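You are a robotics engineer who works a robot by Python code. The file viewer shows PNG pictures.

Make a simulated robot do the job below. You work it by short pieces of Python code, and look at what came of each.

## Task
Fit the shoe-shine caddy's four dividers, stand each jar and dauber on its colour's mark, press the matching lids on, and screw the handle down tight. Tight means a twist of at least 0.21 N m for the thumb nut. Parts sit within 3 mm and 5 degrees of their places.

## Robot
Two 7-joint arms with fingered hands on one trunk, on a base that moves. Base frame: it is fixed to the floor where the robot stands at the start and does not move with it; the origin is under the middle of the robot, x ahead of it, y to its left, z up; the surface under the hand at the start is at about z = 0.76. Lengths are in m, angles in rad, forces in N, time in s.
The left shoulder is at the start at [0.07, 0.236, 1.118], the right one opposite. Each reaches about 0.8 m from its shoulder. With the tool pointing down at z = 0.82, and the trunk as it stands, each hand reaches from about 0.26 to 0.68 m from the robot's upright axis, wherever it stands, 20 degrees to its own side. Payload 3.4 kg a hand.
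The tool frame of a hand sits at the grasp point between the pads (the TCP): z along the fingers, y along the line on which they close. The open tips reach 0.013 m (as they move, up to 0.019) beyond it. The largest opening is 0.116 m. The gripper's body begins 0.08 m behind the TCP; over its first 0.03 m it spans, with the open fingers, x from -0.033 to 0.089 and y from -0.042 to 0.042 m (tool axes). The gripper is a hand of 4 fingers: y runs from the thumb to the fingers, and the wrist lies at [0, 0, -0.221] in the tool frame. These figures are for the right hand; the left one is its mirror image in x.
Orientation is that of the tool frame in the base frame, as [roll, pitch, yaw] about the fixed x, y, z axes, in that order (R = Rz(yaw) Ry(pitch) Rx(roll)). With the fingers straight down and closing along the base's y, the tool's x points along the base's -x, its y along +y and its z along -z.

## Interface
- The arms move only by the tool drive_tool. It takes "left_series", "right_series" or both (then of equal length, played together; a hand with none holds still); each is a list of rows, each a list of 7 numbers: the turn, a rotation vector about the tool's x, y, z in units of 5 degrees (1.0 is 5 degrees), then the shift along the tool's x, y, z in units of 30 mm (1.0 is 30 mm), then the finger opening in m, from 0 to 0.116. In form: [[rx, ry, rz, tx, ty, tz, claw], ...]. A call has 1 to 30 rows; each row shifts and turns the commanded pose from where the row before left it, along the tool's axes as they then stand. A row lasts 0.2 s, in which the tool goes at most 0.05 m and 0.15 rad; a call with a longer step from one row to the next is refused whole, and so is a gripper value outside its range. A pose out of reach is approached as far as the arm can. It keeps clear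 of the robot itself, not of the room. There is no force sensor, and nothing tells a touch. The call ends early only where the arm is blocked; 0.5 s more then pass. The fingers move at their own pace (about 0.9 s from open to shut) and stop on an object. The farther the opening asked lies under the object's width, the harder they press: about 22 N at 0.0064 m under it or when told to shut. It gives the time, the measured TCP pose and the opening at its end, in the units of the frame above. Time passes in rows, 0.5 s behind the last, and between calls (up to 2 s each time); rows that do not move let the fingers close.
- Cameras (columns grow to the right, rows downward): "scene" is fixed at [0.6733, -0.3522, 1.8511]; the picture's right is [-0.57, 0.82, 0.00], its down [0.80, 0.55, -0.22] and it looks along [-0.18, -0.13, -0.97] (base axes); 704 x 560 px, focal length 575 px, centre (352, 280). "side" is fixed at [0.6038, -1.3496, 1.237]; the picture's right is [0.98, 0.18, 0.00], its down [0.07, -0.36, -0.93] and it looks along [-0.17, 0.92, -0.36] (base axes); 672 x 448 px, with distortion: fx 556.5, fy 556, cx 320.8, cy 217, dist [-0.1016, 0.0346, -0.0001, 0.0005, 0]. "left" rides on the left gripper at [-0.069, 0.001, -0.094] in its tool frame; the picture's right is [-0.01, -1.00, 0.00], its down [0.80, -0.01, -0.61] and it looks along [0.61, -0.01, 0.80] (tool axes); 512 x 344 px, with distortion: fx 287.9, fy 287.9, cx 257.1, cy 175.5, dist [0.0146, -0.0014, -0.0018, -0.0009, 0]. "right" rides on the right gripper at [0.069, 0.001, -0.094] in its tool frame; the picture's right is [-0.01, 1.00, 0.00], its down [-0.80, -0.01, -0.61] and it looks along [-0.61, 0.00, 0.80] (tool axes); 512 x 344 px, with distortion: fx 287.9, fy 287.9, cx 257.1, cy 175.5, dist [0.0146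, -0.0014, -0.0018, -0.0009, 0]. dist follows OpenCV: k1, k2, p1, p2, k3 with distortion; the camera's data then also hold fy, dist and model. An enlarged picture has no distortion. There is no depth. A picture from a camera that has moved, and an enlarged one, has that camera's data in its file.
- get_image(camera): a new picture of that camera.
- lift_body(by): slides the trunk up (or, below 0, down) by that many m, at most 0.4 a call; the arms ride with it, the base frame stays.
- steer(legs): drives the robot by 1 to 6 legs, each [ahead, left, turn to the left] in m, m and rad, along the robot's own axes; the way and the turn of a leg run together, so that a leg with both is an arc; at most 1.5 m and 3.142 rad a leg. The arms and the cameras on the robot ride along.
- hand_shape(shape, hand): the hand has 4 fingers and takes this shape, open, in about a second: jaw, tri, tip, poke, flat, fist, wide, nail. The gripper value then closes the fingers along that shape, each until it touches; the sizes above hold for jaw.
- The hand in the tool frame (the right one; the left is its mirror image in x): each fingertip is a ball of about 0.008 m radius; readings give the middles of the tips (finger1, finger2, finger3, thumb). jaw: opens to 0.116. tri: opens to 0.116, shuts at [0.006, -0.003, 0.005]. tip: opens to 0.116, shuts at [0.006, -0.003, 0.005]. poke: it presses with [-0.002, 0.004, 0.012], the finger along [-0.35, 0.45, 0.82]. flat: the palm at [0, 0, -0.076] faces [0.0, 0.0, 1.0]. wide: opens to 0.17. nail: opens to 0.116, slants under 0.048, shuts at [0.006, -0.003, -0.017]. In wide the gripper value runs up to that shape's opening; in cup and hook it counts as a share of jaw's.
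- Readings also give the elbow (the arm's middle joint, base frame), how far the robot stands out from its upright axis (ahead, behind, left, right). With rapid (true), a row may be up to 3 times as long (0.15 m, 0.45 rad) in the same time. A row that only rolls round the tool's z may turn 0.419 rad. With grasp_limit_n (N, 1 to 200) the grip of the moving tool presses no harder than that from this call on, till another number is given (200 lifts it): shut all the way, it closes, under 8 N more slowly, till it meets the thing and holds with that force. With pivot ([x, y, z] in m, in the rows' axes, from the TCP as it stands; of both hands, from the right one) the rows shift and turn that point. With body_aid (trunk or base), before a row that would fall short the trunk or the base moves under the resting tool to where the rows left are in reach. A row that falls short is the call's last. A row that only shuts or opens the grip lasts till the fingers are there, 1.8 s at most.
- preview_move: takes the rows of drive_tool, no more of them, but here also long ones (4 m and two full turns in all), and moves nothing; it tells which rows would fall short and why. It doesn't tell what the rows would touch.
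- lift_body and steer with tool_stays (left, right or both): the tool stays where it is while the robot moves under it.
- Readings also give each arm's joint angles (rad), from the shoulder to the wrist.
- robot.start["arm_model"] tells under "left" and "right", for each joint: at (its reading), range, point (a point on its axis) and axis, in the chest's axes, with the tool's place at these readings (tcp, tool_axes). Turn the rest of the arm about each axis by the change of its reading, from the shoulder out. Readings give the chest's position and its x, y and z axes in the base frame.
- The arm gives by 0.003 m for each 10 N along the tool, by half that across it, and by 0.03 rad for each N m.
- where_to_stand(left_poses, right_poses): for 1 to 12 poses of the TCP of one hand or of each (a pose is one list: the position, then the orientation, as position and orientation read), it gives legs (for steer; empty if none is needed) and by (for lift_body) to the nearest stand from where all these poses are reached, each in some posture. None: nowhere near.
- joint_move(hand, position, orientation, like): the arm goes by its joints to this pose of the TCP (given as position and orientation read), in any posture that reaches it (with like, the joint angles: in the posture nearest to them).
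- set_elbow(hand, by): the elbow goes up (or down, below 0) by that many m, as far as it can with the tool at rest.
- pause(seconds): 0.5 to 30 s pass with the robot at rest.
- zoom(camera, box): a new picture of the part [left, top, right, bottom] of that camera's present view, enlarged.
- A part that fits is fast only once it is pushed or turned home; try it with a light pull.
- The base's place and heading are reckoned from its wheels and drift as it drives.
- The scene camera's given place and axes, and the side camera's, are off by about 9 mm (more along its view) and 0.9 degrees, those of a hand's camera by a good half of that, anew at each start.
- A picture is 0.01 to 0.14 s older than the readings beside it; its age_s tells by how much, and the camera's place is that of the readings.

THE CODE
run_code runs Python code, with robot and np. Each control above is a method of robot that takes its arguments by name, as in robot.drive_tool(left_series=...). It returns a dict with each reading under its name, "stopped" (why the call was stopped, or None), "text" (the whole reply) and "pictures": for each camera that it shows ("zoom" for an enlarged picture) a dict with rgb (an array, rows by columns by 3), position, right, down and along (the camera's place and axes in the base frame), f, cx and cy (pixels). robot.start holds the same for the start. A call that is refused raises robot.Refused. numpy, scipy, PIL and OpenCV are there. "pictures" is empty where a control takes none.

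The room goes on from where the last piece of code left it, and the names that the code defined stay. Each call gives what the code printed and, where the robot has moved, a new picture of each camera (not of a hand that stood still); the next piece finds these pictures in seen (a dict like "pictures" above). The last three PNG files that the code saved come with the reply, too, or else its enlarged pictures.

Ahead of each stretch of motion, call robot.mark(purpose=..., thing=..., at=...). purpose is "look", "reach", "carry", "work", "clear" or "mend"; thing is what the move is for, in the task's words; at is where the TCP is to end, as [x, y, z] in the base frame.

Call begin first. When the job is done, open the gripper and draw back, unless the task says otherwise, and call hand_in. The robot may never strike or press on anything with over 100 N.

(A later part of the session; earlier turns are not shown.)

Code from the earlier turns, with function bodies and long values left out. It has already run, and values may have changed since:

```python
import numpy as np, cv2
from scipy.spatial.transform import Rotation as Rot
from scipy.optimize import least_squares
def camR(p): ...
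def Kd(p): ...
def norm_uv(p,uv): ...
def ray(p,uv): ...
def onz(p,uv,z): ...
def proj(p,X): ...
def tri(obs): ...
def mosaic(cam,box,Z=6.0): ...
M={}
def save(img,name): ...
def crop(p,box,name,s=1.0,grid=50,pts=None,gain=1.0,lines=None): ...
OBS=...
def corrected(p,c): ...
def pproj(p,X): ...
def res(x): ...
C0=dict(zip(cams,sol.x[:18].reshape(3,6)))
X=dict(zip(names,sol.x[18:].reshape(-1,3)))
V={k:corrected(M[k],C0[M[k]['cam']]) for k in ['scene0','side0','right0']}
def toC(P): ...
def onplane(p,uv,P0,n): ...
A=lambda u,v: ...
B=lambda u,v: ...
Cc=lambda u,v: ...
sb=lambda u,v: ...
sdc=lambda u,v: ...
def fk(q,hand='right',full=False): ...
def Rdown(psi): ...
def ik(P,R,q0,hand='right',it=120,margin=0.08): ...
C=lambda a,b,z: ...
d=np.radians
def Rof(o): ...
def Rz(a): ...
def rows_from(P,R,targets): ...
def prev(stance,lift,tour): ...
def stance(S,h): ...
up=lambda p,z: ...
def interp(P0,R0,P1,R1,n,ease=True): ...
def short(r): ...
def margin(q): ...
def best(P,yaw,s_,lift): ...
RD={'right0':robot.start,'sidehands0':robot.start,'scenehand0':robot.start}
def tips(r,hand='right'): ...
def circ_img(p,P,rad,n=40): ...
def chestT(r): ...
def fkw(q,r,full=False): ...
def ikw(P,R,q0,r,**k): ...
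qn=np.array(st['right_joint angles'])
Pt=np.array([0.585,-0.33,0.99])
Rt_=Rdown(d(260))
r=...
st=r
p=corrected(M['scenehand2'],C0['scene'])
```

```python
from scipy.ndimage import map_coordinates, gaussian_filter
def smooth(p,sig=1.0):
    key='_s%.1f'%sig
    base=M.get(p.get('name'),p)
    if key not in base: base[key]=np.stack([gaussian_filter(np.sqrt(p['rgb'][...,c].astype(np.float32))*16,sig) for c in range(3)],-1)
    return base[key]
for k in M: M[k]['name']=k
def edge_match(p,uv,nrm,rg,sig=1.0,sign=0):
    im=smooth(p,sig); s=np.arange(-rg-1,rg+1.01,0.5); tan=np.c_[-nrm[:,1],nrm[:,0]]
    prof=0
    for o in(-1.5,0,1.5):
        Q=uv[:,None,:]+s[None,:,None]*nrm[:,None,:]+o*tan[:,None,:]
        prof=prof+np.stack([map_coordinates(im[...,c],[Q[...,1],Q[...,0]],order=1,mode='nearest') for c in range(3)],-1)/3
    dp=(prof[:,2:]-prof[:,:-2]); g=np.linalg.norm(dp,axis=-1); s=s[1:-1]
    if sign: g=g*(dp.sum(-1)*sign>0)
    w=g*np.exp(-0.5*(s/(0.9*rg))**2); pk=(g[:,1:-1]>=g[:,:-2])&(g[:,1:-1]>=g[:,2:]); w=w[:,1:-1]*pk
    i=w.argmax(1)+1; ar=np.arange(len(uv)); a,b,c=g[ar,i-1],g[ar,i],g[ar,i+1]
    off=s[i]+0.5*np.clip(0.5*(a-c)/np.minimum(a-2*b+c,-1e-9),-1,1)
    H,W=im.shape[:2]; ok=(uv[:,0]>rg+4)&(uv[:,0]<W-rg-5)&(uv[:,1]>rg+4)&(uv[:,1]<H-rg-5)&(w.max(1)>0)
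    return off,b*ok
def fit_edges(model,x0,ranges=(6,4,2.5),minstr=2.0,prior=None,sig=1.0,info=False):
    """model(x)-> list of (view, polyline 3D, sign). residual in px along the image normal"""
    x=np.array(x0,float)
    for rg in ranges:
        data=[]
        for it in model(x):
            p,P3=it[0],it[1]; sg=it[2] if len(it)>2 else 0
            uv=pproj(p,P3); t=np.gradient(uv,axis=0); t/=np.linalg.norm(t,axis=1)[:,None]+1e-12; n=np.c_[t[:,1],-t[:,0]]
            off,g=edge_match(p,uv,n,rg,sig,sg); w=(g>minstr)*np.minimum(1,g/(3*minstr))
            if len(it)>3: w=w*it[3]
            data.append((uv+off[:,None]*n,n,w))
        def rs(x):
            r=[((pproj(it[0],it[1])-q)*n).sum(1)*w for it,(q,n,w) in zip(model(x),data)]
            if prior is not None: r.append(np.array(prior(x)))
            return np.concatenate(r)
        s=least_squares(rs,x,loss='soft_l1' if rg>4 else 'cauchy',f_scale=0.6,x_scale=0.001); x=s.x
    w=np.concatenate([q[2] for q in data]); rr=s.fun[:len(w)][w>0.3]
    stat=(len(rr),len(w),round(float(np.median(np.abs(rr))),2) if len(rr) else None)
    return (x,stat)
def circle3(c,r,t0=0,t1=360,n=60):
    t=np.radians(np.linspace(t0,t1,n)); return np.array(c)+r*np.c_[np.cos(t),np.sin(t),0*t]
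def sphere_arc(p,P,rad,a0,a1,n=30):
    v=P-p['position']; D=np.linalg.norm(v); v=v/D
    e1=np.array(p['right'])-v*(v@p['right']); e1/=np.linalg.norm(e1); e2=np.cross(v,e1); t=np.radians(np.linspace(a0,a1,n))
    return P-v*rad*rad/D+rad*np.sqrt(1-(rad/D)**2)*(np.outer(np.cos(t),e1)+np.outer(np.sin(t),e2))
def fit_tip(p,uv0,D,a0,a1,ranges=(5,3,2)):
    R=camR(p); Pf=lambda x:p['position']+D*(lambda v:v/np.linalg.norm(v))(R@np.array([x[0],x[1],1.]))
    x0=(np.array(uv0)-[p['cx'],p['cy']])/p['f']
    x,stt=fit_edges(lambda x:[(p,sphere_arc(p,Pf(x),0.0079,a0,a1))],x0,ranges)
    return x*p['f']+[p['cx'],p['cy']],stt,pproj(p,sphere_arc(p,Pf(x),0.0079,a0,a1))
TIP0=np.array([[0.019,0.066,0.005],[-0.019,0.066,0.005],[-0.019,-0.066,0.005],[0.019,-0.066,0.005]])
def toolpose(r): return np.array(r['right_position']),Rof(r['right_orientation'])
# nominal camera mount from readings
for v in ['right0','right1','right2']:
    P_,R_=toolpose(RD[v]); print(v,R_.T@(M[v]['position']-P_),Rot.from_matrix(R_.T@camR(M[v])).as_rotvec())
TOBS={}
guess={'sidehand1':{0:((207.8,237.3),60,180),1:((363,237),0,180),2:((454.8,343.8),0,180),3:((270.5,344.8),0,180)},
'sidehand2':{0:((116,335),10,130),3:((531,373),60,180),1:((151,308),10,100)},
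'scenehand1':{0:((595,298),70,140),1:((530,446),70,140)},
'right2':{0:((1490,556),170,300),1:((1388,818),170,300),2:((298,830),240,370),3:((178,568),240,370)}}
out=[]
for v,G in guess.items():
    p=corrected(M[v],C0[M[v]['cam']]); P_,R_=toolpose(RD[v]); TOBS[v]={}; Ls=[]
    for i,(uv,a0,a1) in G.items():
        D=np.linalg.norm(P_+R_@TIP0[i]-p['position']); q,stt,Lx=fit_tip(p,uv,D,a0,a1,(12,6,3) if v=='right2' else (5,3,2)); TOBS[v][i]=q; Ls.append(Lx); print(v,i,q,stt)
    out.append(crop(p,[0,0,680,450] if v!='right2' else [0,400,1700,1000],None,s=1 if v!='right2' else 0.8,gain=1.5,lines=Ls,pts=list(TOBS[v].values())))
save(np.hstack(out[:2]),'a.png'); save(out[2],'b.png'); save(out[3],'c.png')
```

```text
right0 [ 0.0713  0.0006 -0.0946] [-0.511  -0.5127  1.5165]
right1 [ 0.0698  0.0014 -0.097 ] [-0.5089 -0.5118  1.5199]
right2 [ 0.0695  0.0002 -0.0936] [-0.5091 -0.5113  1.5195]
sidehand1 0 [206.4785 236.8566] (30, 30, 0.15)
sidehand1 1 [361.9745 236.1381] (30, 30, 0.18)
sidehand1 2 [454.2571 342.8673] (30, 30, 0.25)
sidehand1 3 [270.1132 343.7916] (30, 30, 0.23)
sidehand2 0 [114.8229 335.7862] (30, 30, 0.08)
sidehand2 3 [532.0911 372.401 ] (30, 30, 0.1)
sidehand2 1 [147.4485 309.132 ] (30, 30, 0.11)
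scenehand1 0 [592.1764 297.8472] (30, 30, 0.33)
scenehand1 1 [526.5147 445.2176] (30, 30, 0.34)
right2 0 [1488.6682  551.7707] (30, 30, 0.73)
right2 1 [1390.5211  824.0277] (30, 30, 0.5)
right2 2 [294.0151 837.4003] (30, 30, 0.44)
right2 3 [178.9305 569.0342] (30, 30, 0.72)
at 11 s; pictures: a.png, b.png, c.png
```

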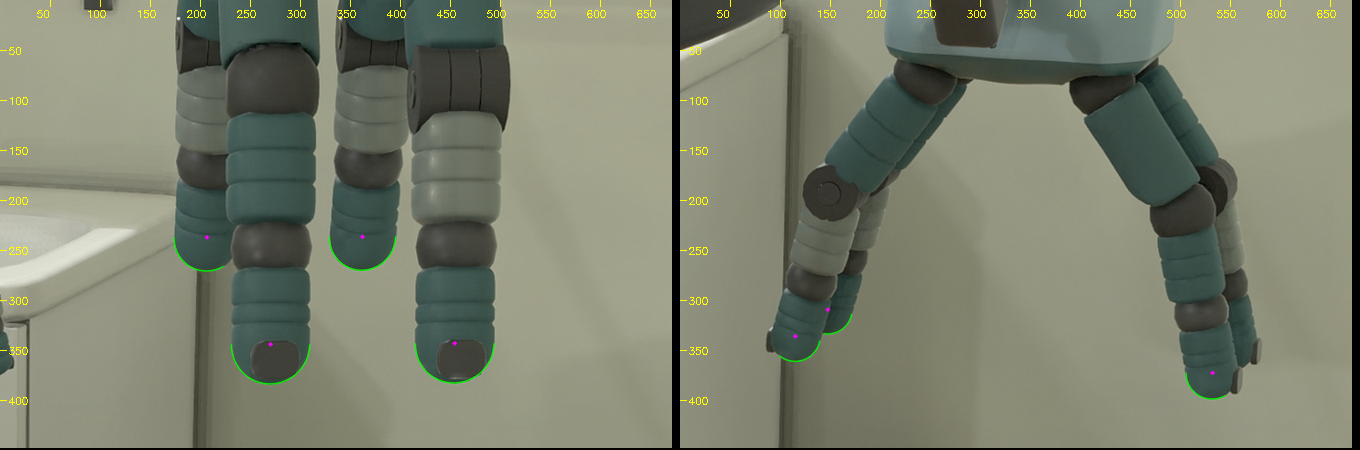

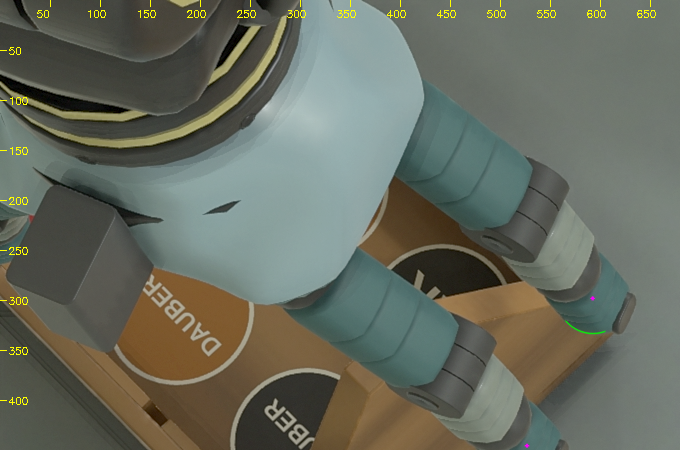

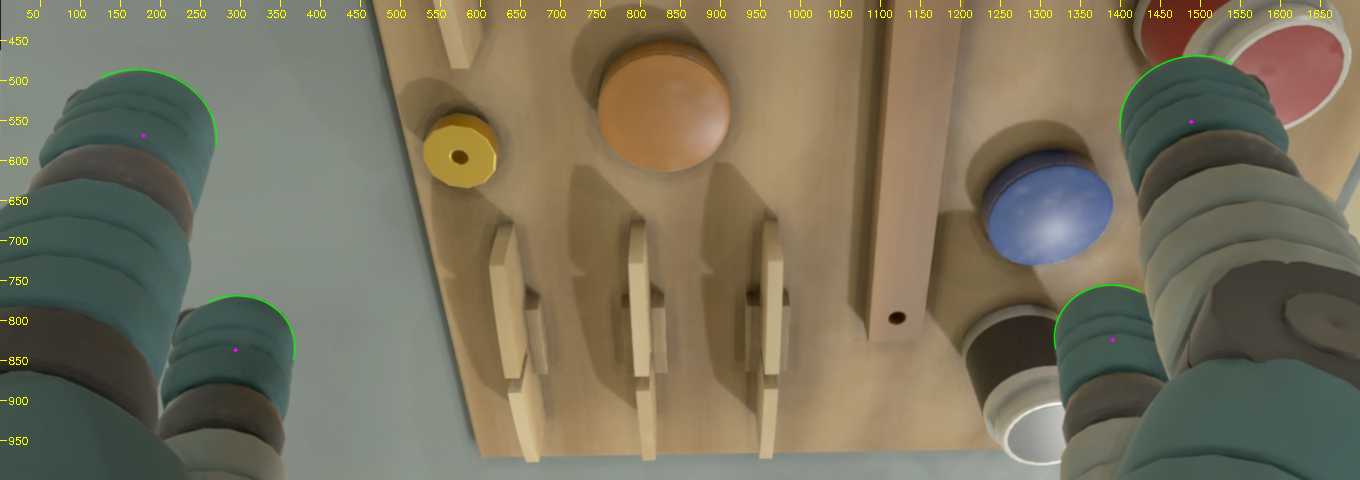

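```python
OBS['right1']=dict(h1=(1148,24),jO=(1047,196),dR=(827,212),dB=(1254,237),nut2=(1162,448),bc2=(594,263),sN=(433,26))
OBS['right2']=dict(nut2=(575,596),h2=(1122,797),dB=(987,298),dO=(1622,261),bc3=(603,971))
SIG={v:{n:2.0 for n in OBS[v]} for v in OBS}
MOUNT0=(np.array([0.069,0.001,-0.094]),Rot.from_rotvec([-0.5095,-0.5118,1.5188]).as_matrix())
POSES={'right0':0,'sidehands0':0,'scenehand0':0,'right1':1,'sidehand1':1,'scenehand1':1,'right2':2,'sidehand2':2,'scenehand2':2}
PREAD={0:(robot.start,M['right0']),1:(RD['right1'],M['right1']),2:(RD['right2'],M['right2'])}
def tool_from_cam(p,mount=None):
    mt,mR=mount or MOUNT0; R=camR(p)@mR.T; return np.array(p['position'])-R@mt,R
def withpose(p,pos,R):
    q=dict(p); q['position']=pos; q['right'],q['down'],q['along']=R.T; return q
def rv(R): return Rot.from_matrix(R).as_rotvec()
def ex(v): return Rot.from_rotvec(v).as_matrix()
GROUPS=[['jB','jO','jK','jR'],['dR','dB','dO','dK'],['h1','h2'],['nut1','nut2'],['bc1','bc2','bc3'],['sF','sN'],['mjO','mdO','mdR','mdB','mjB','mjR','mjK','mdK']]
CAL={}
def BA(verbose=True):
    global X,V,CAL
    names=sorted({n for v in OBS for n in OBS[v] if sum(n in OBS[w] for w in OBS)>1 or any(n in g for g in GROUPS)})
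    ks=sorted(PREAD); nP=len(ks)
    Xi=[]
    for n in names:
        if n in X: Xi.append(X[n]); continue
        ob=[(V[v],OBS[v][n]) for v in OBS if n in OBS[v] and v in V]
        if len(ob)>1: Xi.append(tri(ob)[0])
        else:
            g=[g for g in GROUPS if n in g][0]; Xi.append(onz(*ob[0],np.mean([X[m][2] for m in g if m in X])))
    def unpack(x):
        Cs,Cd,Cm,S=x[:6],x[6:12],x[12:18],x[18:21]; TP=x[21:21+6*nP].reshape(-1,6); Xs=x[21+6*nP:].reshape(-1,3)
        mount=(MOUNT0[0]+Cm[:3],MOUNT0[1]@ex(Cm[3:])); T={}
        for k,tp in zip(ks,TP):
            P_,R_=toolpose(PREAD[k][0]); T[k]=(P_+tp[:3],ex(tp[3:])@R_)
        TW=dict(T); TW[0]=(Rz(S[2])@(T[0][0]-[0.4,-0.4,0])+[0.4+S[0],-0.4+S[1],0],Rz(S[2])@T[0][1])
        views={}
        for v in list(OBS)+list(TOBS):
            cam=M[v]['cam']
            if cam=='right': P_,R_=TW[POSES[v]]; views[v]=withpose(M[v],P_+R_@mount[0],R_@mount[1])
            else: views[v]=corrected(M[v],Cs if cam=='scene' else Cd)
        return Cs,Cd,Cm,S,T,TW,Xs,mount,views
    def res(x,lab=None):
        Cs,Cd,Cm,S,T,TW,Xs,mount,views=unpack(x); r=[]
        def add(l,v):
            v=np.ravel(v); r.append(v)
            if lab is not None: lab.append((l,v))
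        for v in OBS:
            ns=[n for n in OBS[v] if n in names]
            e=(pproj(views[v],Xs[[names.index(n) for n in ns]])-np.array([OBS[v][n] for n in ns]))/np.array([SIG[v][n] for n in ns])[:,None]
            for n,e_ in zip(ns,e): add(v+':'+n,e_)
        for v in TOBS:
            P_,R_=TW[POSES[v]]
            for i,uv in TOBS[v].items():
                Pw=P_+R_@TIP0[i]; D=np.linalg.norm(Pw-views[v]['position'])
                add(v+':tip%d'%i,(pproj(views[v],Pw)[0]-uv)/(views[v]['f']/D*(0.0003 if 'scene' not in v else 0.0006)))
        for k in ks:
            P_,R_=toolpose(PREAD[k][0]); add('read%d'%k,np.r_[(T[k][0]-P_)/0.001,rv(T[k][1]@R_.T)/0.0015])
            if PREAD[k][1] is not None:
                P_,R_=tool_from_cam(PREAD[k][1]); add('camread%d'%k,np.r_[(T[k][0]-P_)/0.001,rv(T[k][1]@R_.T)/0.0015])
        add('pri',np.r_[Cs[:3]/0.012,Cs[3:]/0.015,Cd[:3]/0.012,Cd[3:]/0.015,Cm[:3]/0.004,Cm[3:]/0.006,S/0.015])
        for g in GROUPS:
            z=Xs[[names.index(n) for n in g if n in names],2]; add('grp'+g[0],(z-z.mean())/0.00015)
        return np.concatenate(r)
    x0=np.r_[CAL.get('Cs',C0['scene']),CAL.get('Cd',C0['side']),CAL.get('Cm',np.zeros(6)),CAL.get('S',np.zeros(3)),np.zeros(6*nP),np.ravel(Xi)]
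    s=least_squares(res,x0,x_scale=0.001,loss='soft_l1',f_scale=2)
    Cs,Cd,Cm,S,T,TW,Xs,mount,views=unpack(s.x)
    X.update(dict(zip(names,Xs))); V.update(views); CAL.update(Cs=Cs,Cd=Cd,Cm=Cm,S=S,TW=TW,mount=mount)
    if verbose:
        lab=[]; r=res(s.x,lab); print('rms',np.sqrt(np.mean(r**2)))
        for l,v in lab:
            if np.abs(v).max()>2 or 'read' in l: print(l,np.round(v,1))
        cov=np.sqrt(np.diag(np.linalg.inv(s.jac.T@s.jac)))
        print('Cs',Cs,'Cd',Cd,'\nCm',Cm,'+-',cov[12:18],'S',S)
BA()
for n in sorted(X): print(n,X[n],end=' | ')
```

```text
rms 0.49043522776517023
read0 [-1.1 -0.1  0.5 -0.  -0.5  0.7]
camread0 [ 1.1  0.1 -0.3  0.2  0.7 -0.7]
read1 [ 0.2 -0.1  2.4  0.  -0.  -0.2]
camread1 [ 1.1 -0.2 -0.6  0.1 -0.3  0.4]
read2 [-0.2 -0.2 -0.8 -0.4  0.2 -0.5]
camread2 [-0.9  0.5 -0.4 -0.  -0.  -0.1]
pri [ 0.2 -0.8  0.1  0.1 -0.2 -0.1 -0.3  0.  -0.  -0.3  0.4  0.1  2.2  0.6 -0.7  0.5  0.4  0.9 -0.2  0.3  0. ]
Cs [ 0.002  -0.0091  0.0015  0.0021 -0.0025 -0.0021] Cd [-0.0036  0.0002 -0.0001 -0.0051  0.0053  0.002 ] 
Cm [ 0.0088  0.0023 -0.0026  0.003   0.0024  0.0055] +- [0.0003 0.0003 0.0003 0.0018 0.0019 0.0015] S [-0.0029  0.0046  0.0001]
bc1 [ 0.253  -0.5194  0.7648] | bc2 [ 0.6281 -0.5844  0.7648] | bc3 [ 0.7205 -0.0519  0.7648] | dB [ 0.5326 -0.3273  0.8514] | dK [ 0.378  -0.1613  0.8514] | dO [ 0.4105 -0.3111  0.8514] | dR [ 0.5576 -0.5071  0.8514] | h1 [ 0.4713 -0.3738  0.7794] | h2 [ 0.5045 -0.1207  0.7794] | jB [ 0.3344 -0.3662  0.8227] | jK [ 0.4504 -0.0832  0.8226] | jO [ 0.5394 -0.4053  0.8226] | jR [ 0.3871 -0.2388  0.8227] | mdB [ 0.5065 -0.8882  0.769 ] | mdO [ 0.528  -0.7691  0.769 ] | mdR [ 0.5175 -0.8286  0.769 ] | mjB [ 0.4473 -0.8774  0.769 ] | mjO [ 0.4688 -0.7587  0.769 ] | mjR [ 0.4582 -0.818   0.769 ] | nut1 [ 0.3949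 -0.4166  0.7796] | nut2 [ 0.6648 -0.2363  0.7796] | sF [ 0.4702 -0.9184  0.9076] | sN [ 0.5157 -0.6672  0.9075] |
at 11 s; pictures: none, as the robot has not moved
```

```python
RAD={'j':0.0174,'n':0.0033,'h':0.0036,'m':0.0228,'d':0.0044}
def refine_circles(v,ns=None,ranges=(4,2.5,2),show=True,p=None):
    p=p or V[v]; Ls=[]
    for n in (ns or list(OBS[v])):
        if n[0] not in RAD: continue
        c=X[n]; r0=RAD[n[0]]
        c0=onz(p,OBS[v][n],c[2]) if n in OBS[v] else c
        sc_=p['f']/np.linalg.norm(c-p['position'])
        x,stt=fit_edges(lambda x:[(p,circle3([x[0],x[1],c[2]],x[2],n=80 if r0>0.01 else 30))],[c0[0],c0[1],r0],ranges,prior=lambda x:[(x[2]-r0)/0.0004])
        uv=pproj(p,[x[0],x[1],c[2]])[0]
        good=stt[0]>0.5*stt[1] and stt[2]<0.6
        if show: print(v,n,np.round(uv-OBS[v].get(n,pproj(p,c)[0]),1),round(x[2],4),stt,good)
        if good: OBS[v][n]=tuple(uv); SIG[v][n]=0.6 if r0>0.01 else 1.0
        Ls.append(pproj(p,circle3([x[0],x[1],c[2]],x[2])))
    return Ls
cc=(X['sF']+X['sN'])/2
X['mjK']=X['mjO']+(X['mjO']-X['mjR']); X['mdK']=X['mdO']+(X['mdO']-X['mdR'])
for v,ns in [('scene0',['mjK','mdK']),('side0',['mjK','mdK']),('right1',['mdK'])]:
    for n in ns: OBS[v][n]=tuple(pproj(V[v],X[n])[0]); SIG[v][n]=5
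for v in OBS: refine_circles(v)
BA()
```

```text
scene0 nut1 [ 0.1 -0.9] 0.0032 (30, 30, 0.08) True
scene0 jB [-0.1  0.5] 0.0179 (80, 80, 0.1) True
scene0 jO [-0.6 -0.4] 0.0179 (80, 80, 0.1) True
scene0 dR [0.2 0.1] 0.0045 (30, 30, 0.16) True
scene0 dB [-0.8  0.1] 0.0044 (30, 30, 0.08) True
scene0 dO [ 0.  -1.8] 0.0049 (30, 30, 0.52) True
scene0 h1 [-0.1 -0.5] 0.0038 (30, 30, 0.11) True
scene0 jR [-0.1 -0.1] 0.0179 (80, 80, 0.09) True
scene0 jK [ 0.1 -0.5] 0.0179 (80, 80, 0.11) True
scene0 dK [ 1.6 -0.3] 0.0049 (30, 30, 0.29) True
scene0 h2 [-0.2  0. ] 0.0038 (30, 30, 0.13) True
scene0 nut2 [0.7 0. ] 0.0032 (30, 30, 0.14) True
scene0 mjB [ 0.3 -0. ] 0.0226 (80, 80, 0.04) True
scene0 mjR [ 0.4 -0.5] 0.0226 (80, 80, 0.05) True
scene0 mjO [0.5 0.1] 0.0226 (80, 80, 0.04) True
scene0 mdB [ 0.3 -0.1] 0.0226 (80, 80, 0.04) True
scene0 mdR [-0.7 -0.5] 0.0226 (80, 80, 0.04) True
scene0 mdO [-0.7  0.2] 0.0226 (80, 80, 0.04) True
scene0 mjK [0.6 0.4] 0.0226 (49, 80, 0.07) True
scene0 mdK [-1.4 -0.2] 0.0226 (48, 80, 0.05) True
side0 nut1 [ 0.1 -0.7] 0.0032 (30, 30, 0.12) True
side0 jB [ 2.3 -1. ] 0.019 (80, 80, 0.45) True
side0 jO [-0.  -0.9] 0.0179 (80, 80, 0.06) True
side0 jK [-0.4 -0.1] 0.0178 (80, 80, 0.18) True
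side0 dR [ 0.5 -1.3] 0.0049 (30, 30, 0.2) True
side0 dB [ 0.4 -0.7] 0.0044 (29, 30, 0.34) True
side0 dO [-1.2 -1.1] 0.0047 (30, 30, 0.23) True
side0 dK [-0.2 -0.5] 0.0042 (30, 30, 0.11) True
side0 h1 [0.6 0.1] 0.0037 (30, 30, 0.06) True
side0 h2 [0.2 0.4] 0.0036 (30, 30, 0.06) True
side0 nut2 [-0.2 -0.4] 0.003 (30, 30, 0.13) True
side0 mjO [-0.6 -2.2] 0.0227 (80, 80, 0.08) True
side0 mdO [-0.3 -1.2] 0.0227 (72, 80, 0.09) True
side0 mdR [-1.1 -2.5] 0.0227 (72, 80, 0.06) True
side0 mjK [ 0.1 -2.5] 0.0227 (80, 80, 0.09) True
side0 mdK [ 1. -1.] 0.0227 (73, 80, 0.06) True
right0 nut1 [ 0.1 -0.9] 0.003 (30, 30, 0.14) True
right0 jB [-0.4 -0.7] 0.0179 (80, 80, 0.11) True
right0 jR [-0.2 -0.2] 0.0178 (80, 80, 0.08) True
right0 jO [2.6 1.9] 0.0178 (80, 80, 0.05) True
right0 h1 [-0.4  1.4] 0.0036 (30, 30, 0.05) True
right0 h2 [-0.5  1.3] 0.0034 (30, 30, 0.09) True
right0 nut2 [ 0.2 -0.1] 0.0026 (30, 30, 0.13) True
right0 dK [2.3 3.6] 0.0048 (27, 30, 0.37) True
right0 mdB [0.1 0.1] 0.0234 (79, 80, 0.32) True
right1 h1 [-0.3  0.2] 0.0036 (30, 30, 0.08) True
right1 jO [-2.2  1.4] 0.0178 (80, 80, 0.06) True
right1 dR [0.4 1.8] 0.0047 (29, 30, 0.29) True
right1 dB [2.3 1.9] 0.0046 (29, 30, 0.25) True
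right1 nut2 [-0.   0.1] 0.0026 (30, 30, 0.11) True
right1 mdK [-0.5  2.7] 0.0224 (47, 80, 0.07) True
right2 nut2 [-0.6  0.3] 0.0031 (30, 30, 0.08) True
right2 h2 [-1.   0.2] 0.0036 (30, 30, 0.07) True
right2 dB [ 0.4 -0.5] 0.0044 (30, 30, 0.21) True
right2 dO [ 0.3 -0.7] 0.0047 (29, 30, 0.17) True
rms 0.48114114562034455
read0 [-1.1 -0.1  0.5 -0.  -0.3  0.7]
camread0 [ 1.1  0.1 -0.3  0.2  0.8 -0.7]
read1 [ 0.3 -0.1  2.4 -0.2 -0.2 -0.4]
camread1 [ 1.1 -0.2 -0.6 -0.1 -0.5  0.3]
read2 [-0.3 -0.2 -0.8 -0.4  0.5 -0.4]
camread2 [-1.   0.5 -0.4 -0.   0.3 -0.1]
pri [ 0.2 -0.7  0.3  0.2 -0.2 -0.1 -0.3  0.   0.  -0.3  0.3  0.1  2.1  0.6 -0.7  0.9  0.3  1.  -0.1  0.3  0.1]
Cs [ 0.0027 -0.0084  0.0034  0.0029 -0.0034 -0.002 ] Cd [-0.0034  0.0004  0.0002 -0.0049  0.0051  0.0021] 
Cm [ 0.0086  0.0024 -0.0028  0.0053  0.0019  0.0059] +- [0.0002 0.0003 0.0002 0.0012 0.0015 0.0014] S [-0.0017  0.004   0.0014]
at 11 s; pictures: none, as the robot has not moved
```

```python
SIG['side0']['jB']=4; SIG['right0']['mdB']=4
BA(False)
def frame(x,y,yaw): return np.array([x,y,0.]),np.array([np.cos(yaw),np.sin(yaw),0]),np.array([-np.sin(yaw),np.cos(yaw),0])
UZ=np.array([0,0,1.])
def seg(a,b,n=12,m=0.1): s=np.linspace(m,1-m,n)[:,None]; return np.array(a)*(1-s)+np.array(b)*s
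def div_curves(pose,shape,long=False):
    o,es,et=frame(*pose[:3]); L,T,ze,zm,w=shape
    z=lambda s:ze+(zm-ze)*(1-(2*s/L)**2); Pp=lambda s,t,zz=None:o+np.multiply.outer(s,es)+t*et+np.multiply.outer(z(np.asarray(s)) if zz is None else zz,UZ)
    out={}
    for sg in(-1,1):
        for h in(-1,1):
            s=h*np.linspace(0.008,L/2-0.003,40 if long else 20); out['top',sg,h]=Pp(s,sg*T/2)
        out['end',sg]=seg(Pp(sg*L/2,-T/2),Pp(sg*L/2,T/2),8,0.2)
        if not long: out['slot',sg]=seg(Pp(sg*w/2,-T/2),Pp(sg*w/2,T/2),8,0.2)
        for t in(-1,1): out['vert',sg,t]=seg(Pp(sg*L/2,t*T/2),Pp(sg*L/2,t*T/2,0.775),12)
    return out
ya=d(80.2)
x0=np.r_[0.5622,-0.1165,ya,0.617,-0.126,ya,0.6712,-0.1355,ya,0.1205,0.006,0.794,0.802,0.008]
def model(x):
    out=[]
    for i in range(3):
        cv=div_curves(x[3*i:3*i+3],x[9:])
        for v in('scene0','right2','side0'):
            for k,c in cv.items():
                if k[0]=='vert' and not(k[1]==-1 and v!='scene0'): continue
                if v=='side0' and k[0]=='top' and k[2]==1: continue
                out.append((V[v],c))
    return out
xs,stt=fit_edges(model,x0,ranges=(5,4,3,2),minstr=1.5); print(xs,stt,np.degrees(xs[2:9:3]))
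Ls=lambda v:[pproj(p,c) for p,c in model(xs) if p is V[v]]
crop(V['scene0'],[1760,1820,2400,2470],'a.png',s=1.8,lines=Ls('scene0'),gain=1.3)
crop(V['right2'],[580,650,1020,1000],'b.png',s=2.5,lines=Ls('right2'),gain=1.3)
crop(V['side0'],[1120,140,1540,380],'c.png',s=3,lines=Ls('side0'),gain=1.3)
```

```text
[ 0.5624 -0.117   1.3972  0.6167 -0.1265  1.3984  0.6711 -0.136   1.3979  0.1193  0.0061  0.7953  0.8032  0.0084] (1002, 1032, 0.2) [80.0565 80.1208 80.096 ]
at 11 s; pictures: a.png, b.png, c.png
```

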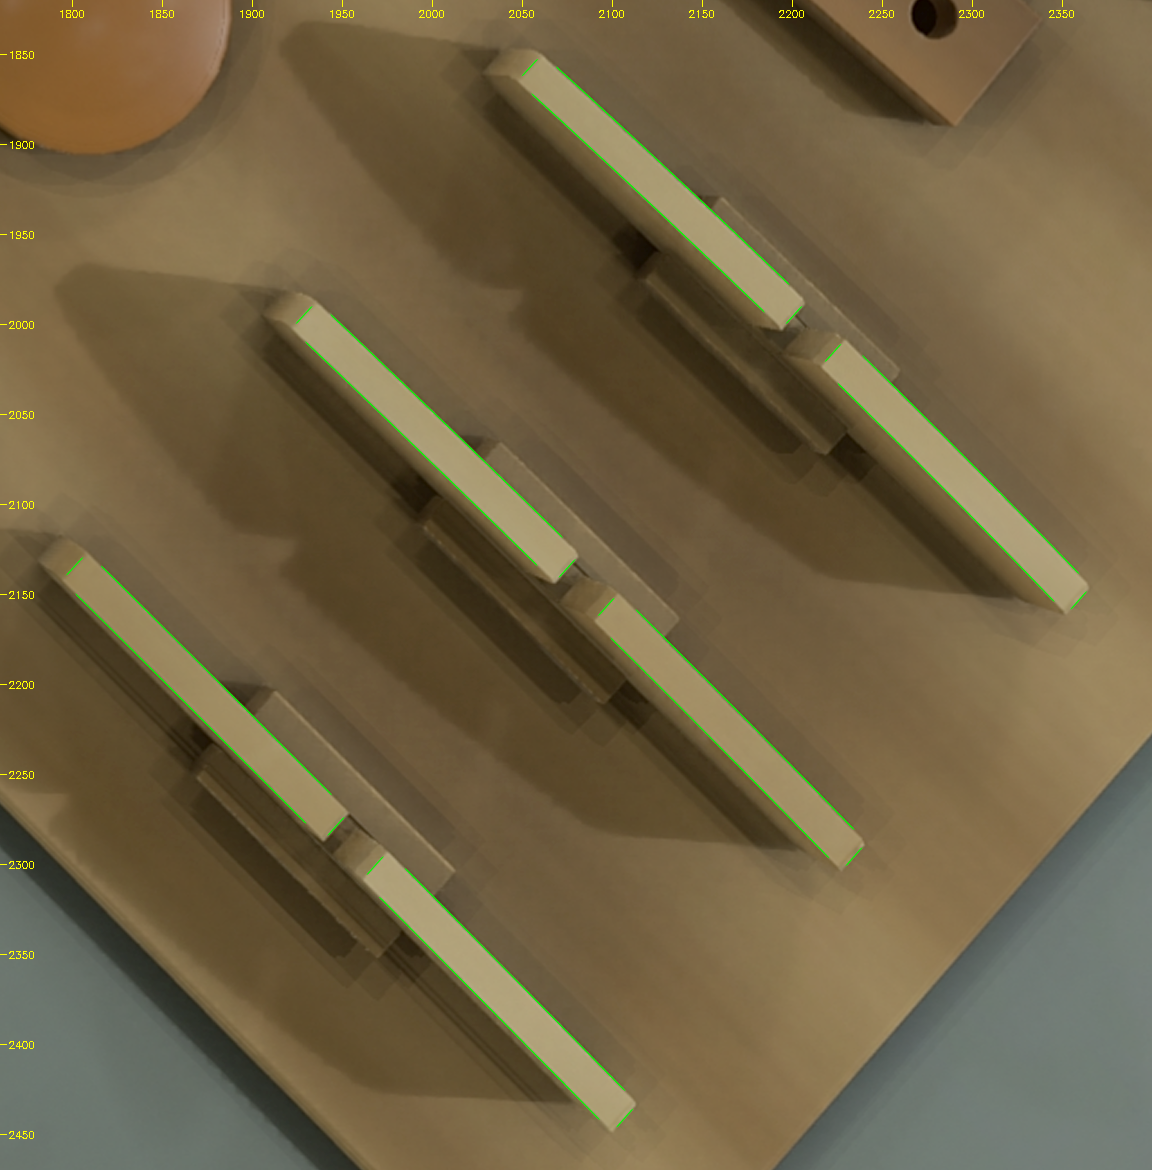

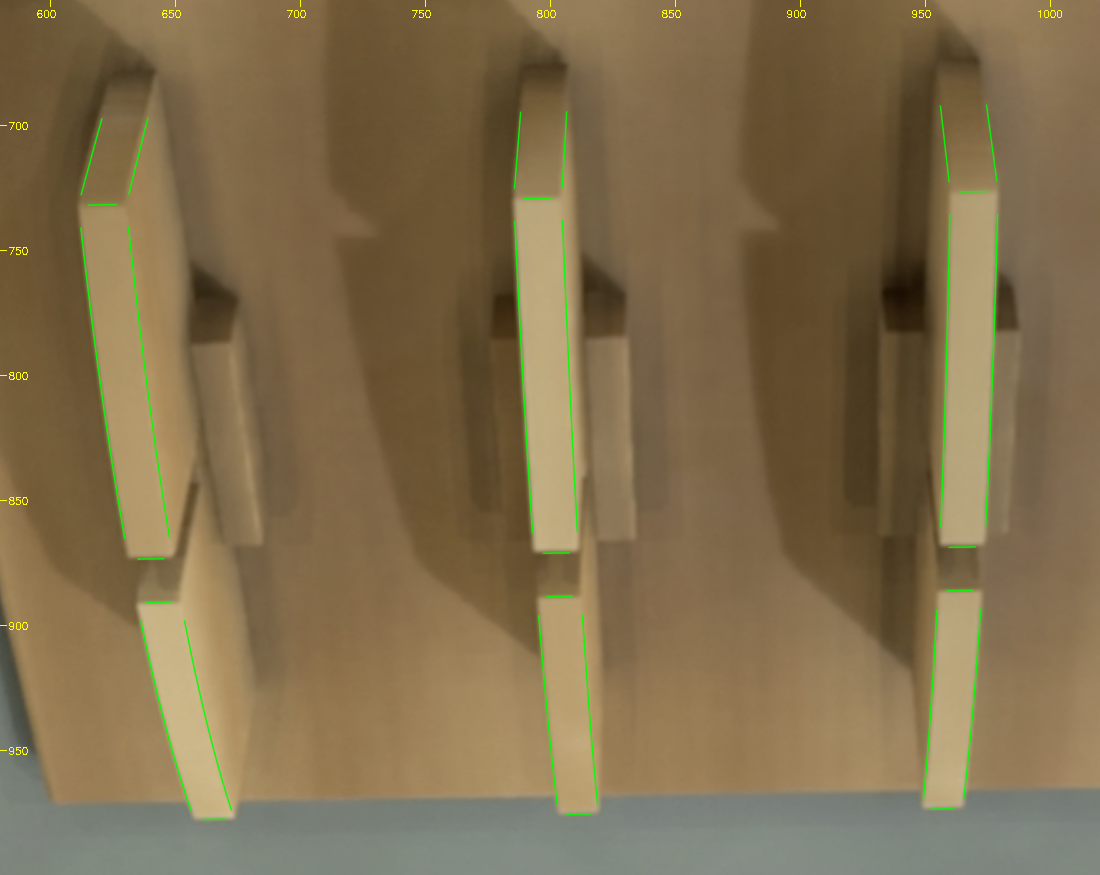

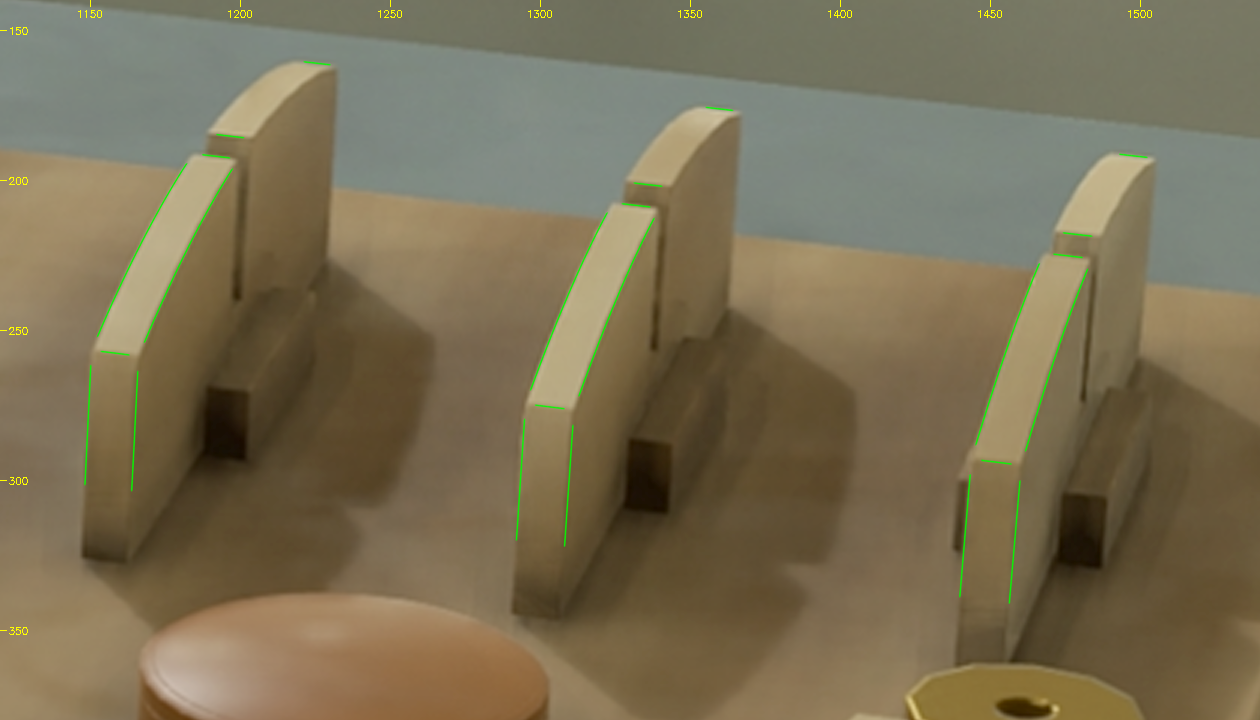

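```python
DIV=[xs[0:3],xs[3:6],xs[6:9]]; SHS=xs[9:].copy()
def modelL(x):
    cv=div_curves(x[:3],np.r_[x[3:],0.008],True); out=[]
    for v in('scene0','side0','right2','right1'):
        for k,c in cv.items():
            if k[0]=='vert' and not(k[1]==-1 and v=='side0'): continue
            if v=='right2' and not(k in[('top',-1,1),('top',1,1),('end',1)]): continue
            if v=='right1' and not(k in[('top',-1,-1),('top',1,-1),('end',-1)]): continue
            out.append((V[v],c))
    return out
xl,stt=fit_edges(modelL,[0.6255,-0.3975,d(80.1),0.240,0.006,0.795,0.811],ranges=(6,4,3,2),minstr=1.5); print(xl,stt,np.degrees(xl[2]))
Ls=lambda v:[pproj(p,c) for p,c in modelL(xl) if p is V[v]]
crop(V['scene0'],[990,1320,1630,1960],'a.png',s=1.6,lines=Ls('scene0'),gain=1.3)
mk=['mjB','mjR','mjO','mjK','mdB','mdR','mdO','mdK']
def grid(x): 
    o,es,et=frame(*x[:3]); return np.array([o+es*x[3]*(i-1.5)-et*x[4]*s for s in(-1,1) for i in range(4)])
g=least_squares(lambda x:(grid(x)-np.array([X[n] for n in mk]))[:,:2].ravel(),[0.49,-0.79,ya,0.06,0.03]); print(g.x,np.degrees(g.x[2]),np.abs(g.fun).max(),[X[n][2] for n in mk][:2])
cc=np.r_[g.x[:2],0]; cyaw=g.x[2]; ea=np.array([np.cos(cyaw),np.sin(cyaw),0]); eb=np.array([np.sin(cyaw),-np.cos(cyaw),0])
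print('studs',toC(X['sF']),toC(X['sN']))
s0,d0=V['scene0'],V['side0']
def caddy_curves(x,pose=None):
    o,es,et=frame(*(x[:3] if pose is None else pose)); bi,bw,bo,zt,ai,ao,zg,gw,pitch=x[3:12]
    Q=lambda a,b,z:o+es*a-et*b+UZ*z; c={}
    for sb_ in(-1,1):
        for i in range(4):
            a0=(i-2)*pitch+0.007; a1=(i-1)*pitch-0.007
            c['lin',sb_,i]=seg(Q(a0,sb_*bi,zt),Q(a1,sb_*bi,zt),14,0); c['wall',sb_,i]=seg(Q(a0,sb_*bw,zt),Q(a1,sb_*bw,zt),14,0); c['out',sb_,i]=seg(Q(a0,sb_*bo,zt),Q(a1,sb_*bo,zt),14,0)
        for i in(-1,0,1):
            for s in(-1,1): c['gr',sb_,i,s]=seg(Q(i*pitch+s*gw/2,sb_*bi,zt),Q(i*pitch+s*gw/2,sb_*bw,zt),6,0.2)
    for sa in(-1,1):
        c['gin',sa]=seg(Q(sa*ai,-0.013,zg),Q(sa*ai,0.013,zg)); c['gout',sa]=seg(Q(sa*ao,-0.013,zg),Q(sa*ao,0.013,zg))
    return c
def modelC(x):
    c=caddy_curves(x); out=[]
    for k,cv in c.items():
        out.append((s0,cv))
        if k[0] in('lin','wall','out') and k[2]>=(2 if k[1]<0 else 1): out.append((d0,cv))
        if k[0]=='gr' and k[2]>=(1 if k[1]<0 else 0): out.append((d0,cv))
        if k[0] in('gin','gout'): out.append((d0,cv))
    return out
xc,stt=fit_edges(modelC,np.r_[g.x[:3],0.0573,0.0613,0.0678,0.7975,0.1215,0.1325,0.8835,0.010,0.0604],ranges=(4,3,2),minstr=1.5); print(xc,stt,np.degrees(xc[2]))
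Ls=lambda p_:[pproj(p,c) for p,c in modelC(xc) if p is p_]
crop(s0,[80,140,1000,1050],'b.png',s=1.4,lines=Ls(s0),gain=1.5); crop(d0,[280,560,1200,1700],'c.png',s=1.1,lines=Ls(d0),gain=1.5)
```

```text
[ 0.6254 -0.3981  1.3979  0.2416  0.0061  0.7952  0.8114] (489, 552, 0.12) 80.09444275407128
[ 0.4932 -0.7934  1.392   0.0602  0.0301] 79.75496150522459 3.681339942018802e-05 [np.float64(0.7699317408888033), np.float64(0.7699317408888033)]
studs [-0.1268 -0.0002  0.9077] [ 0.1282 -0.0003  0.9077]
[ 0.4932 -0.7933  1.3921  0.0573  0.061   0.0682  0.7978  0.1219  0.133   0.884   0.0093  0.0601] (740, 750, 0.25) 79.76253675834734
at 11 s; pictures: a.png, b.png, c.png
```

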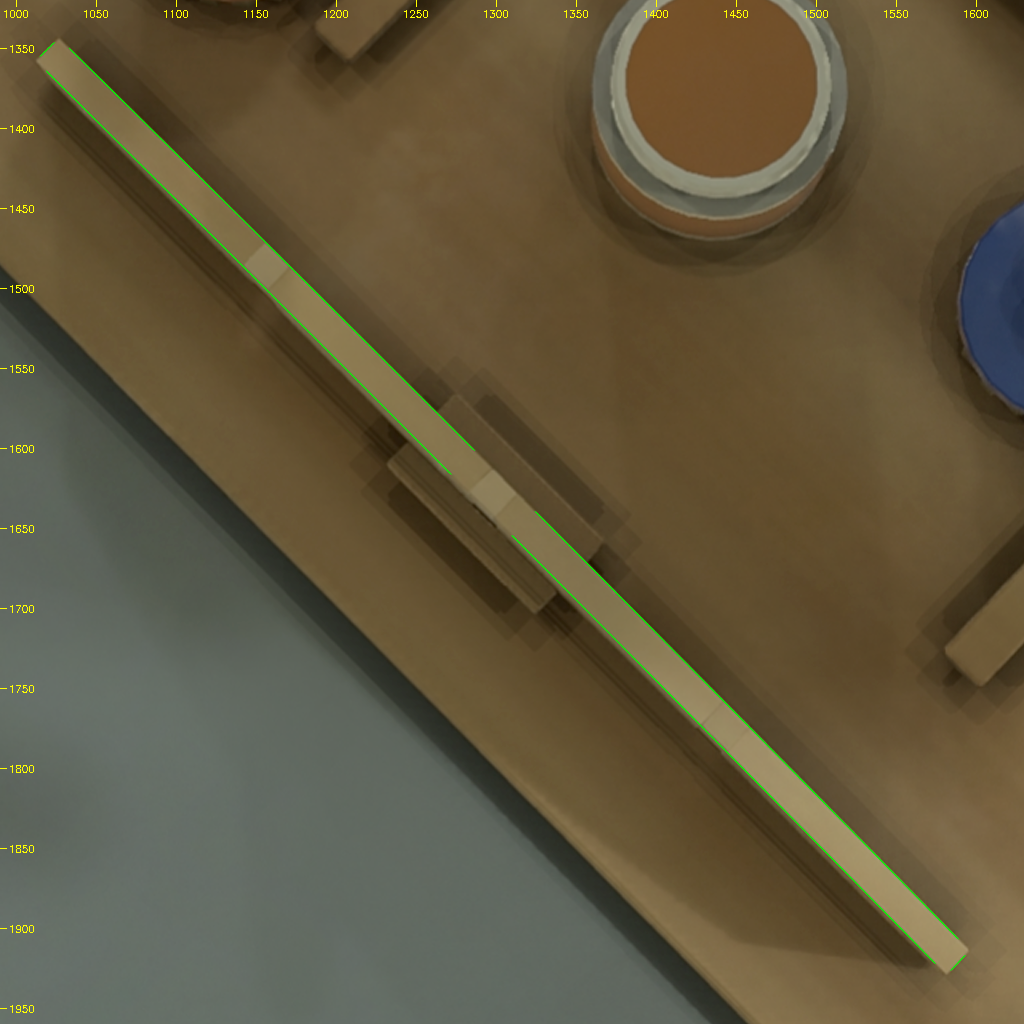

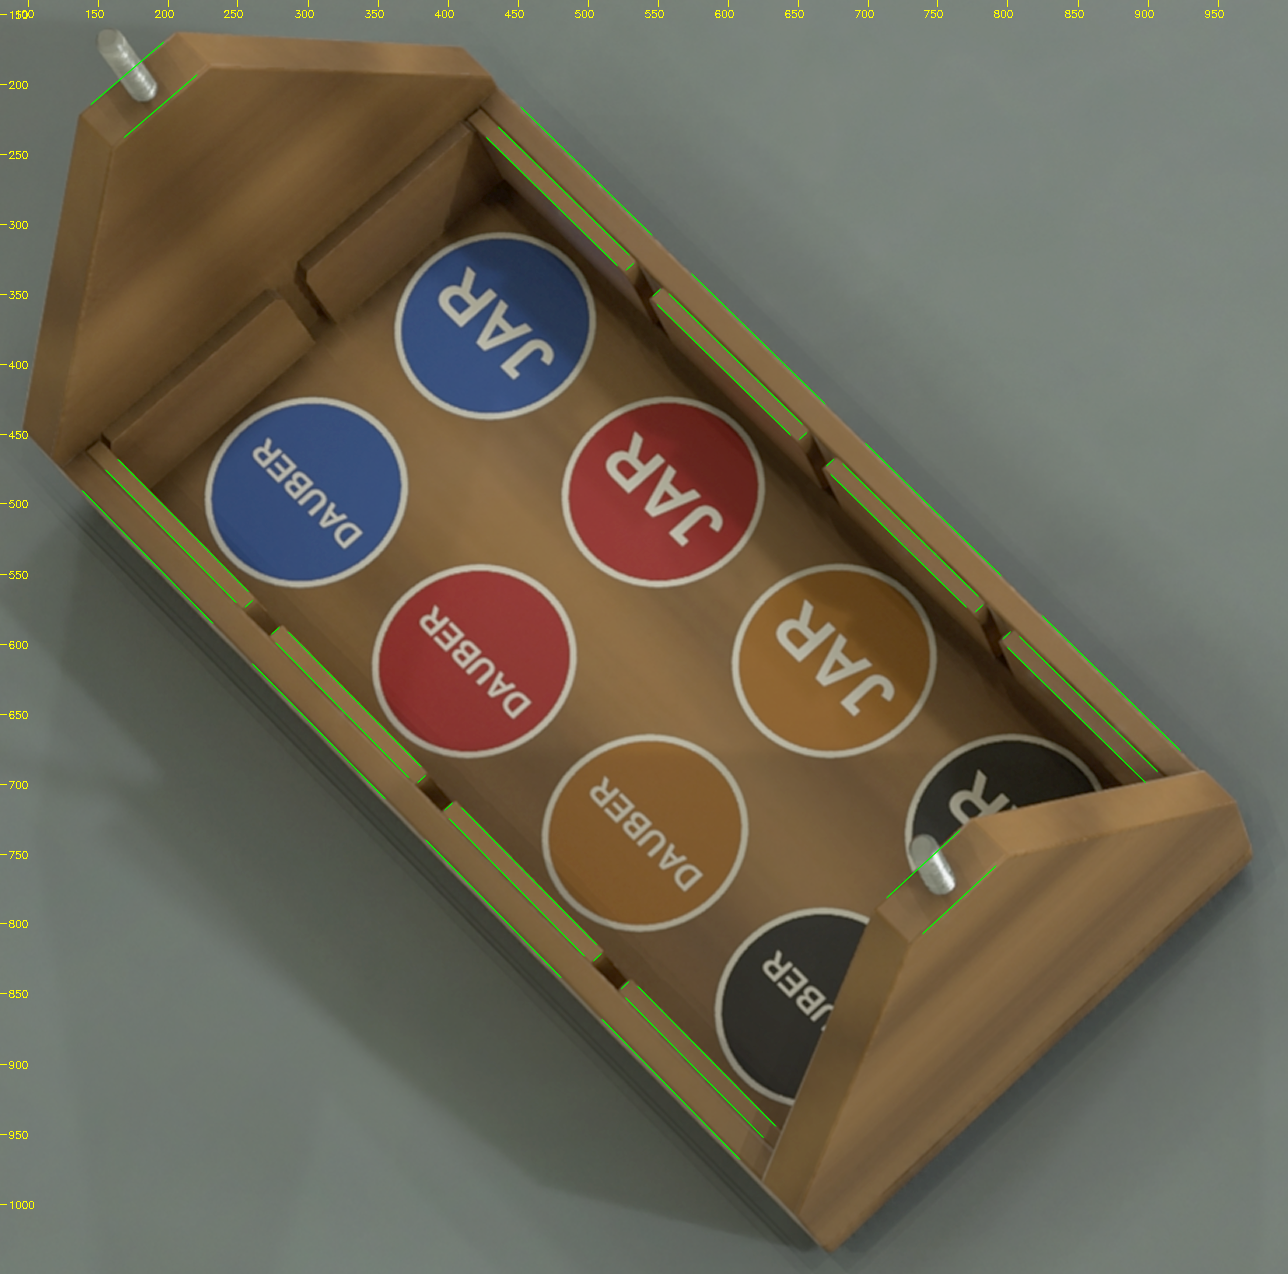

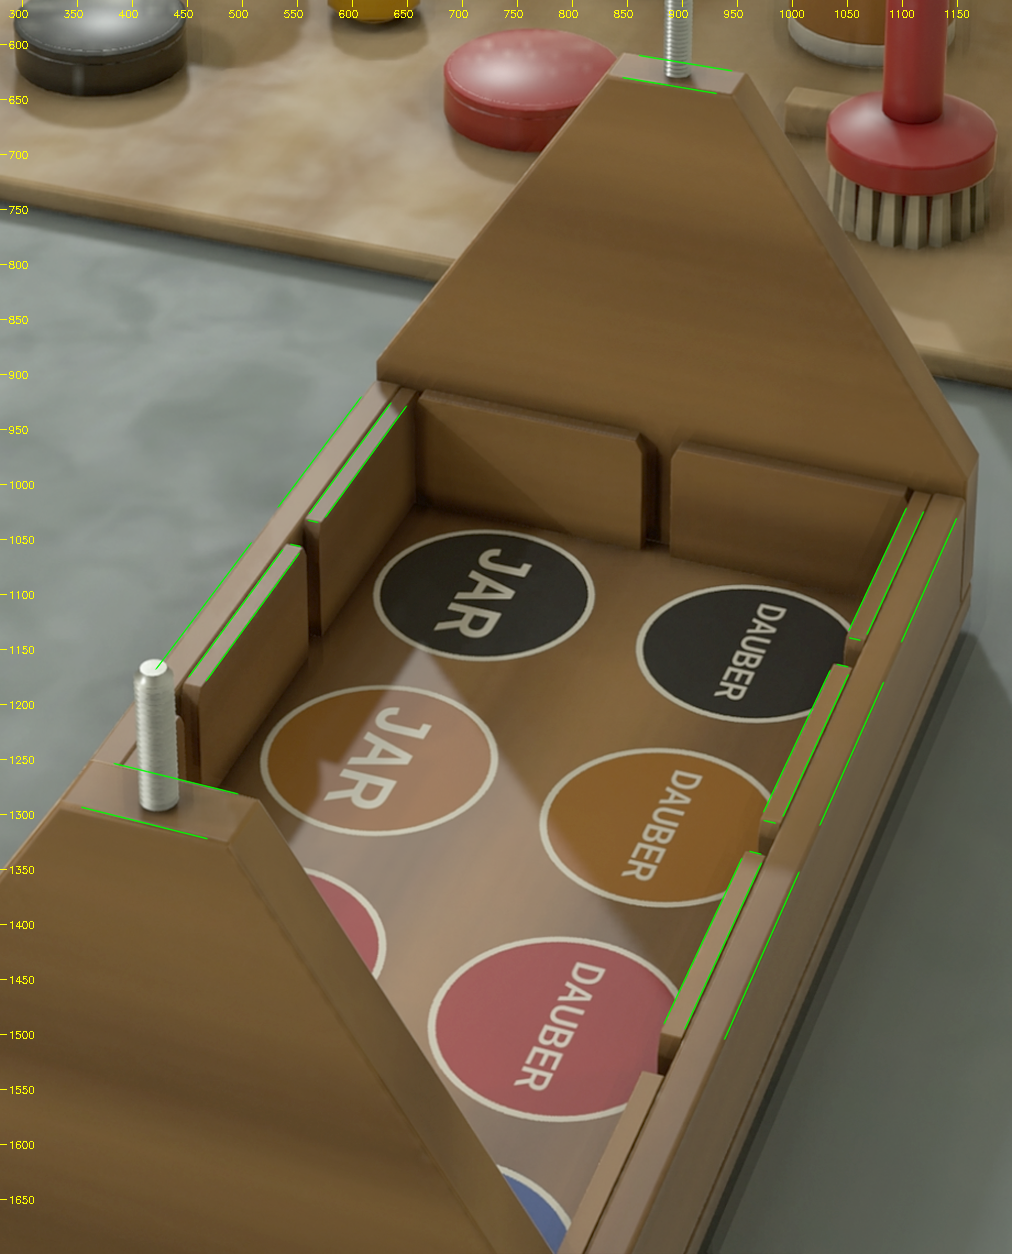

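```python
DIVL=xl[:3].copy(); SHL=np.r_[xl[3:],0.008]; CAD=xc.copy(); ZF=0.7695; ZB=0.7648
cc=np.r_[xc[:2],0]; cyaw=xc[2]; ea=np.array([np.cos(cyaw),np.sin(cyaw),0]); eb=np.array([np.sin(cyaw),-np.cos(cyaw),0]); CY=np.degrees(cyaw)
def split_R(R,near):
    """R = exp(tilt) Rdown(yaw); yaw in degrees nearest to `near`"""
    z=R[:,2]; ax=np.cross([0,0,-1.],z); s=np.linalg.norm(ax); tilt=ax/s*np.arctan2(s,-z[2]) if s>1e-9 else np.zeros(3)
    R0=ex(-tilt)@R; y=np.degrees(np.arctan2(R0[1,0],R0[0,0])); return y+360*np.round((near-y)/360),tilt
def mkR(yaw,tilt=(0,0,0)): return ex(np.array(tilt,float))@Rdown(d(yaw))
class H: pass
H.P,H.R=CAL['TW'][2]; H.P=H.P.copy(); H.yaw,H.tilt=split_R(H.R,260); H.g=0.116
def WP(P,yaw=None,g=None,v=0.045,blend=0.03,tilt=(0,0,0)): return dict(P=np.array(P,float),yaw=yaw,g=g,v=v,blend=blend,tilt=np.array(tilt,float))
def plan(wps,acc=0.014):
    nodes=[np.r_[H.P,H.yaw,H.tilt,H.g]]; vs=[]; bl=[]
    for w in wps:
        l=nodes[-1]; nodes.append(np.r_[w['P'],l[3] if w['yaw'] is None else w['yaw'],w['tilt'],l[7] if w['g'] is None else w['g']]); vs.append(w['v']); bl.append(w['blend'])
    def dist(a,b): return max(np.linalg.norm(a[:3]-b[:3]),np.linalg.norm(np.r_[d(a[3]-b[3]),a[4:7]-b[4:7]])/3.1,1e-6)
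    pts=[nodes[0]]; vv=[vs[0]]
    for i in range(len(wps)):
        a,b=nodes[i],nodes[i+1]; L=dist(a,b)
        last=i==len(wps)-1
        r=0 if last else min(bl[i],0.5*L,0.5*dist(b,nodes[i+2]))
        e=b+(a-b)*r/L; s0_=pts[-1]
        for s in np.linspace(0,1,60)[1:]: pts.append(s0_+(e-s0_)*s); vv.append(vs[i])
        if r>0:
            c=nodes[i+2]; f=b+(c-b)*r/dist(b,c)
            for s in np.linspace(0,1,30)[1:]: pts.append((1-s)**2*e+2*s*(1-s)*b+s*s*f); vv.append(min(max(vs[i],vs[i+1]),max(np.sqrt(acc*r*1.5),min(vs[i],vs[i+1])*0.7)))
    pts=np.array(pts); v=np.array(vv); ds=np.array([dist(a,b) for a,b in zip(pts[:-1],pts[1:])])
    v[0]=min(v[0],acc*0.4); v[-1]=min(v[-1],acc*0.25)
    for i in range(1,len(v)): v[i]=min(v[i],np.sqrt(v[i-1]**2+2*acc*ds[i-1]))
    for i in range(len(v)-2,-1,-1): v[i]=min(v[i],np.sqrt(v[i+1]**2+2*acc*ds[i]))
    t=np.r_[0,np.cumsum(ds/(0.5*(v[1:]+v[:-1])))]; n=max(1,int(np.ceil(t[-1])))
    return np.array([[np.interp(tt,t,pts[:,j]) for j in range(8)] for tt in np.arange(1,n+1)/n*t[-1]])
def rows_of(N): return rows_from(H.P,mkR(H.yaw,H.tilt),[(q[:3],mkR(q[3],q[4:7]),float(np.clip(q[7],0,0.116))) for q in N])
LOG=[]
def report(r,tag=''):
    P_,R_=toolpose(r); y,t=split_R(R_,H.yaw)
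    print(tag,'t=%.1f'%r['time'],'stopped',r['stopped'],'read-cmd mm',np.round((P_-H.P)*1000,1),'dyaw %.2f'%(y-H.yaw),'tilt',np.round(np.degrees(t[:2]),2),'w',r['right_gripper_width'],'q',r['right_joint angles'])
    LOG.append((tag,H.P.copy(),H.yaw,r))
def send(N,tag='',check=True,**kw):
    global st
    for i in range(0,len(N),30):
        Nn=N[i:i+30]; rows=rows_of(Nn)
        if check and i==0:
            step=int(np.ceil(len(N)/30)); Np=N[::-1][::step][::-1]
            pv=robot.preview_move(right_series=rows_of(Np))
            if 'right hand would fall short' in pv: print('NOT MOVED:',pv['text']); raise RuntimeError('preview')
        r=robot.drive_tool(right_series=rows,**kw); st=r
        q=Nn[-1]; H.P,H.yaw,H.tilt,H.g=q[:3].copy(),q[3],q[4:7].copy(),q[7]
        if r['stopped'] or any('short' in k for k in r): print(r['text']); report(r,tag); raise RuntimeError('stopped')
    report(r,tag); return r
def go(*wps,tag='',**kw): return send(plan(wps),tag,**kw)
def grip(g,n=1,tag='grip',**kw): return send(np.array([np.r_[H.P,H.yaw,H.tilt,g]]*n),tag,check=False,**kw)
o=DIV[0]; yw=np.degrees(o[2])+180
robot.mark(purpose='reach',thing='first short divider',at=[float(o[0]),float(o[1]),0.7975])
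N=plan([WP([o[0],o[1],0.885],yw,0.034,blend=0.06),WP([o[0],o[1],0.832],yw,0.03,v=0.025)]); print(len(N))
r=send(N,'pre d1'); print(r['right_fingertips'])
```

```text
10
pre d1 t=13.2 stopped None read-cmd mm [-2.4  0.2  0.7] dyaw -0.04 tilt [-0.4   0.04] w 0.0296 q [1.517, 0.202, -1.709, 1.55, -1.621, 1.426, 1.74]
[[0.0189, 0.0218, 0.0043], [-0.0195, 0.0218, 0.0034], [-0.0192, -0.0213, 0.0039], [0.0182, -0.0232, 0.0052]]
at 13 s; pictures: scene, right, side
```

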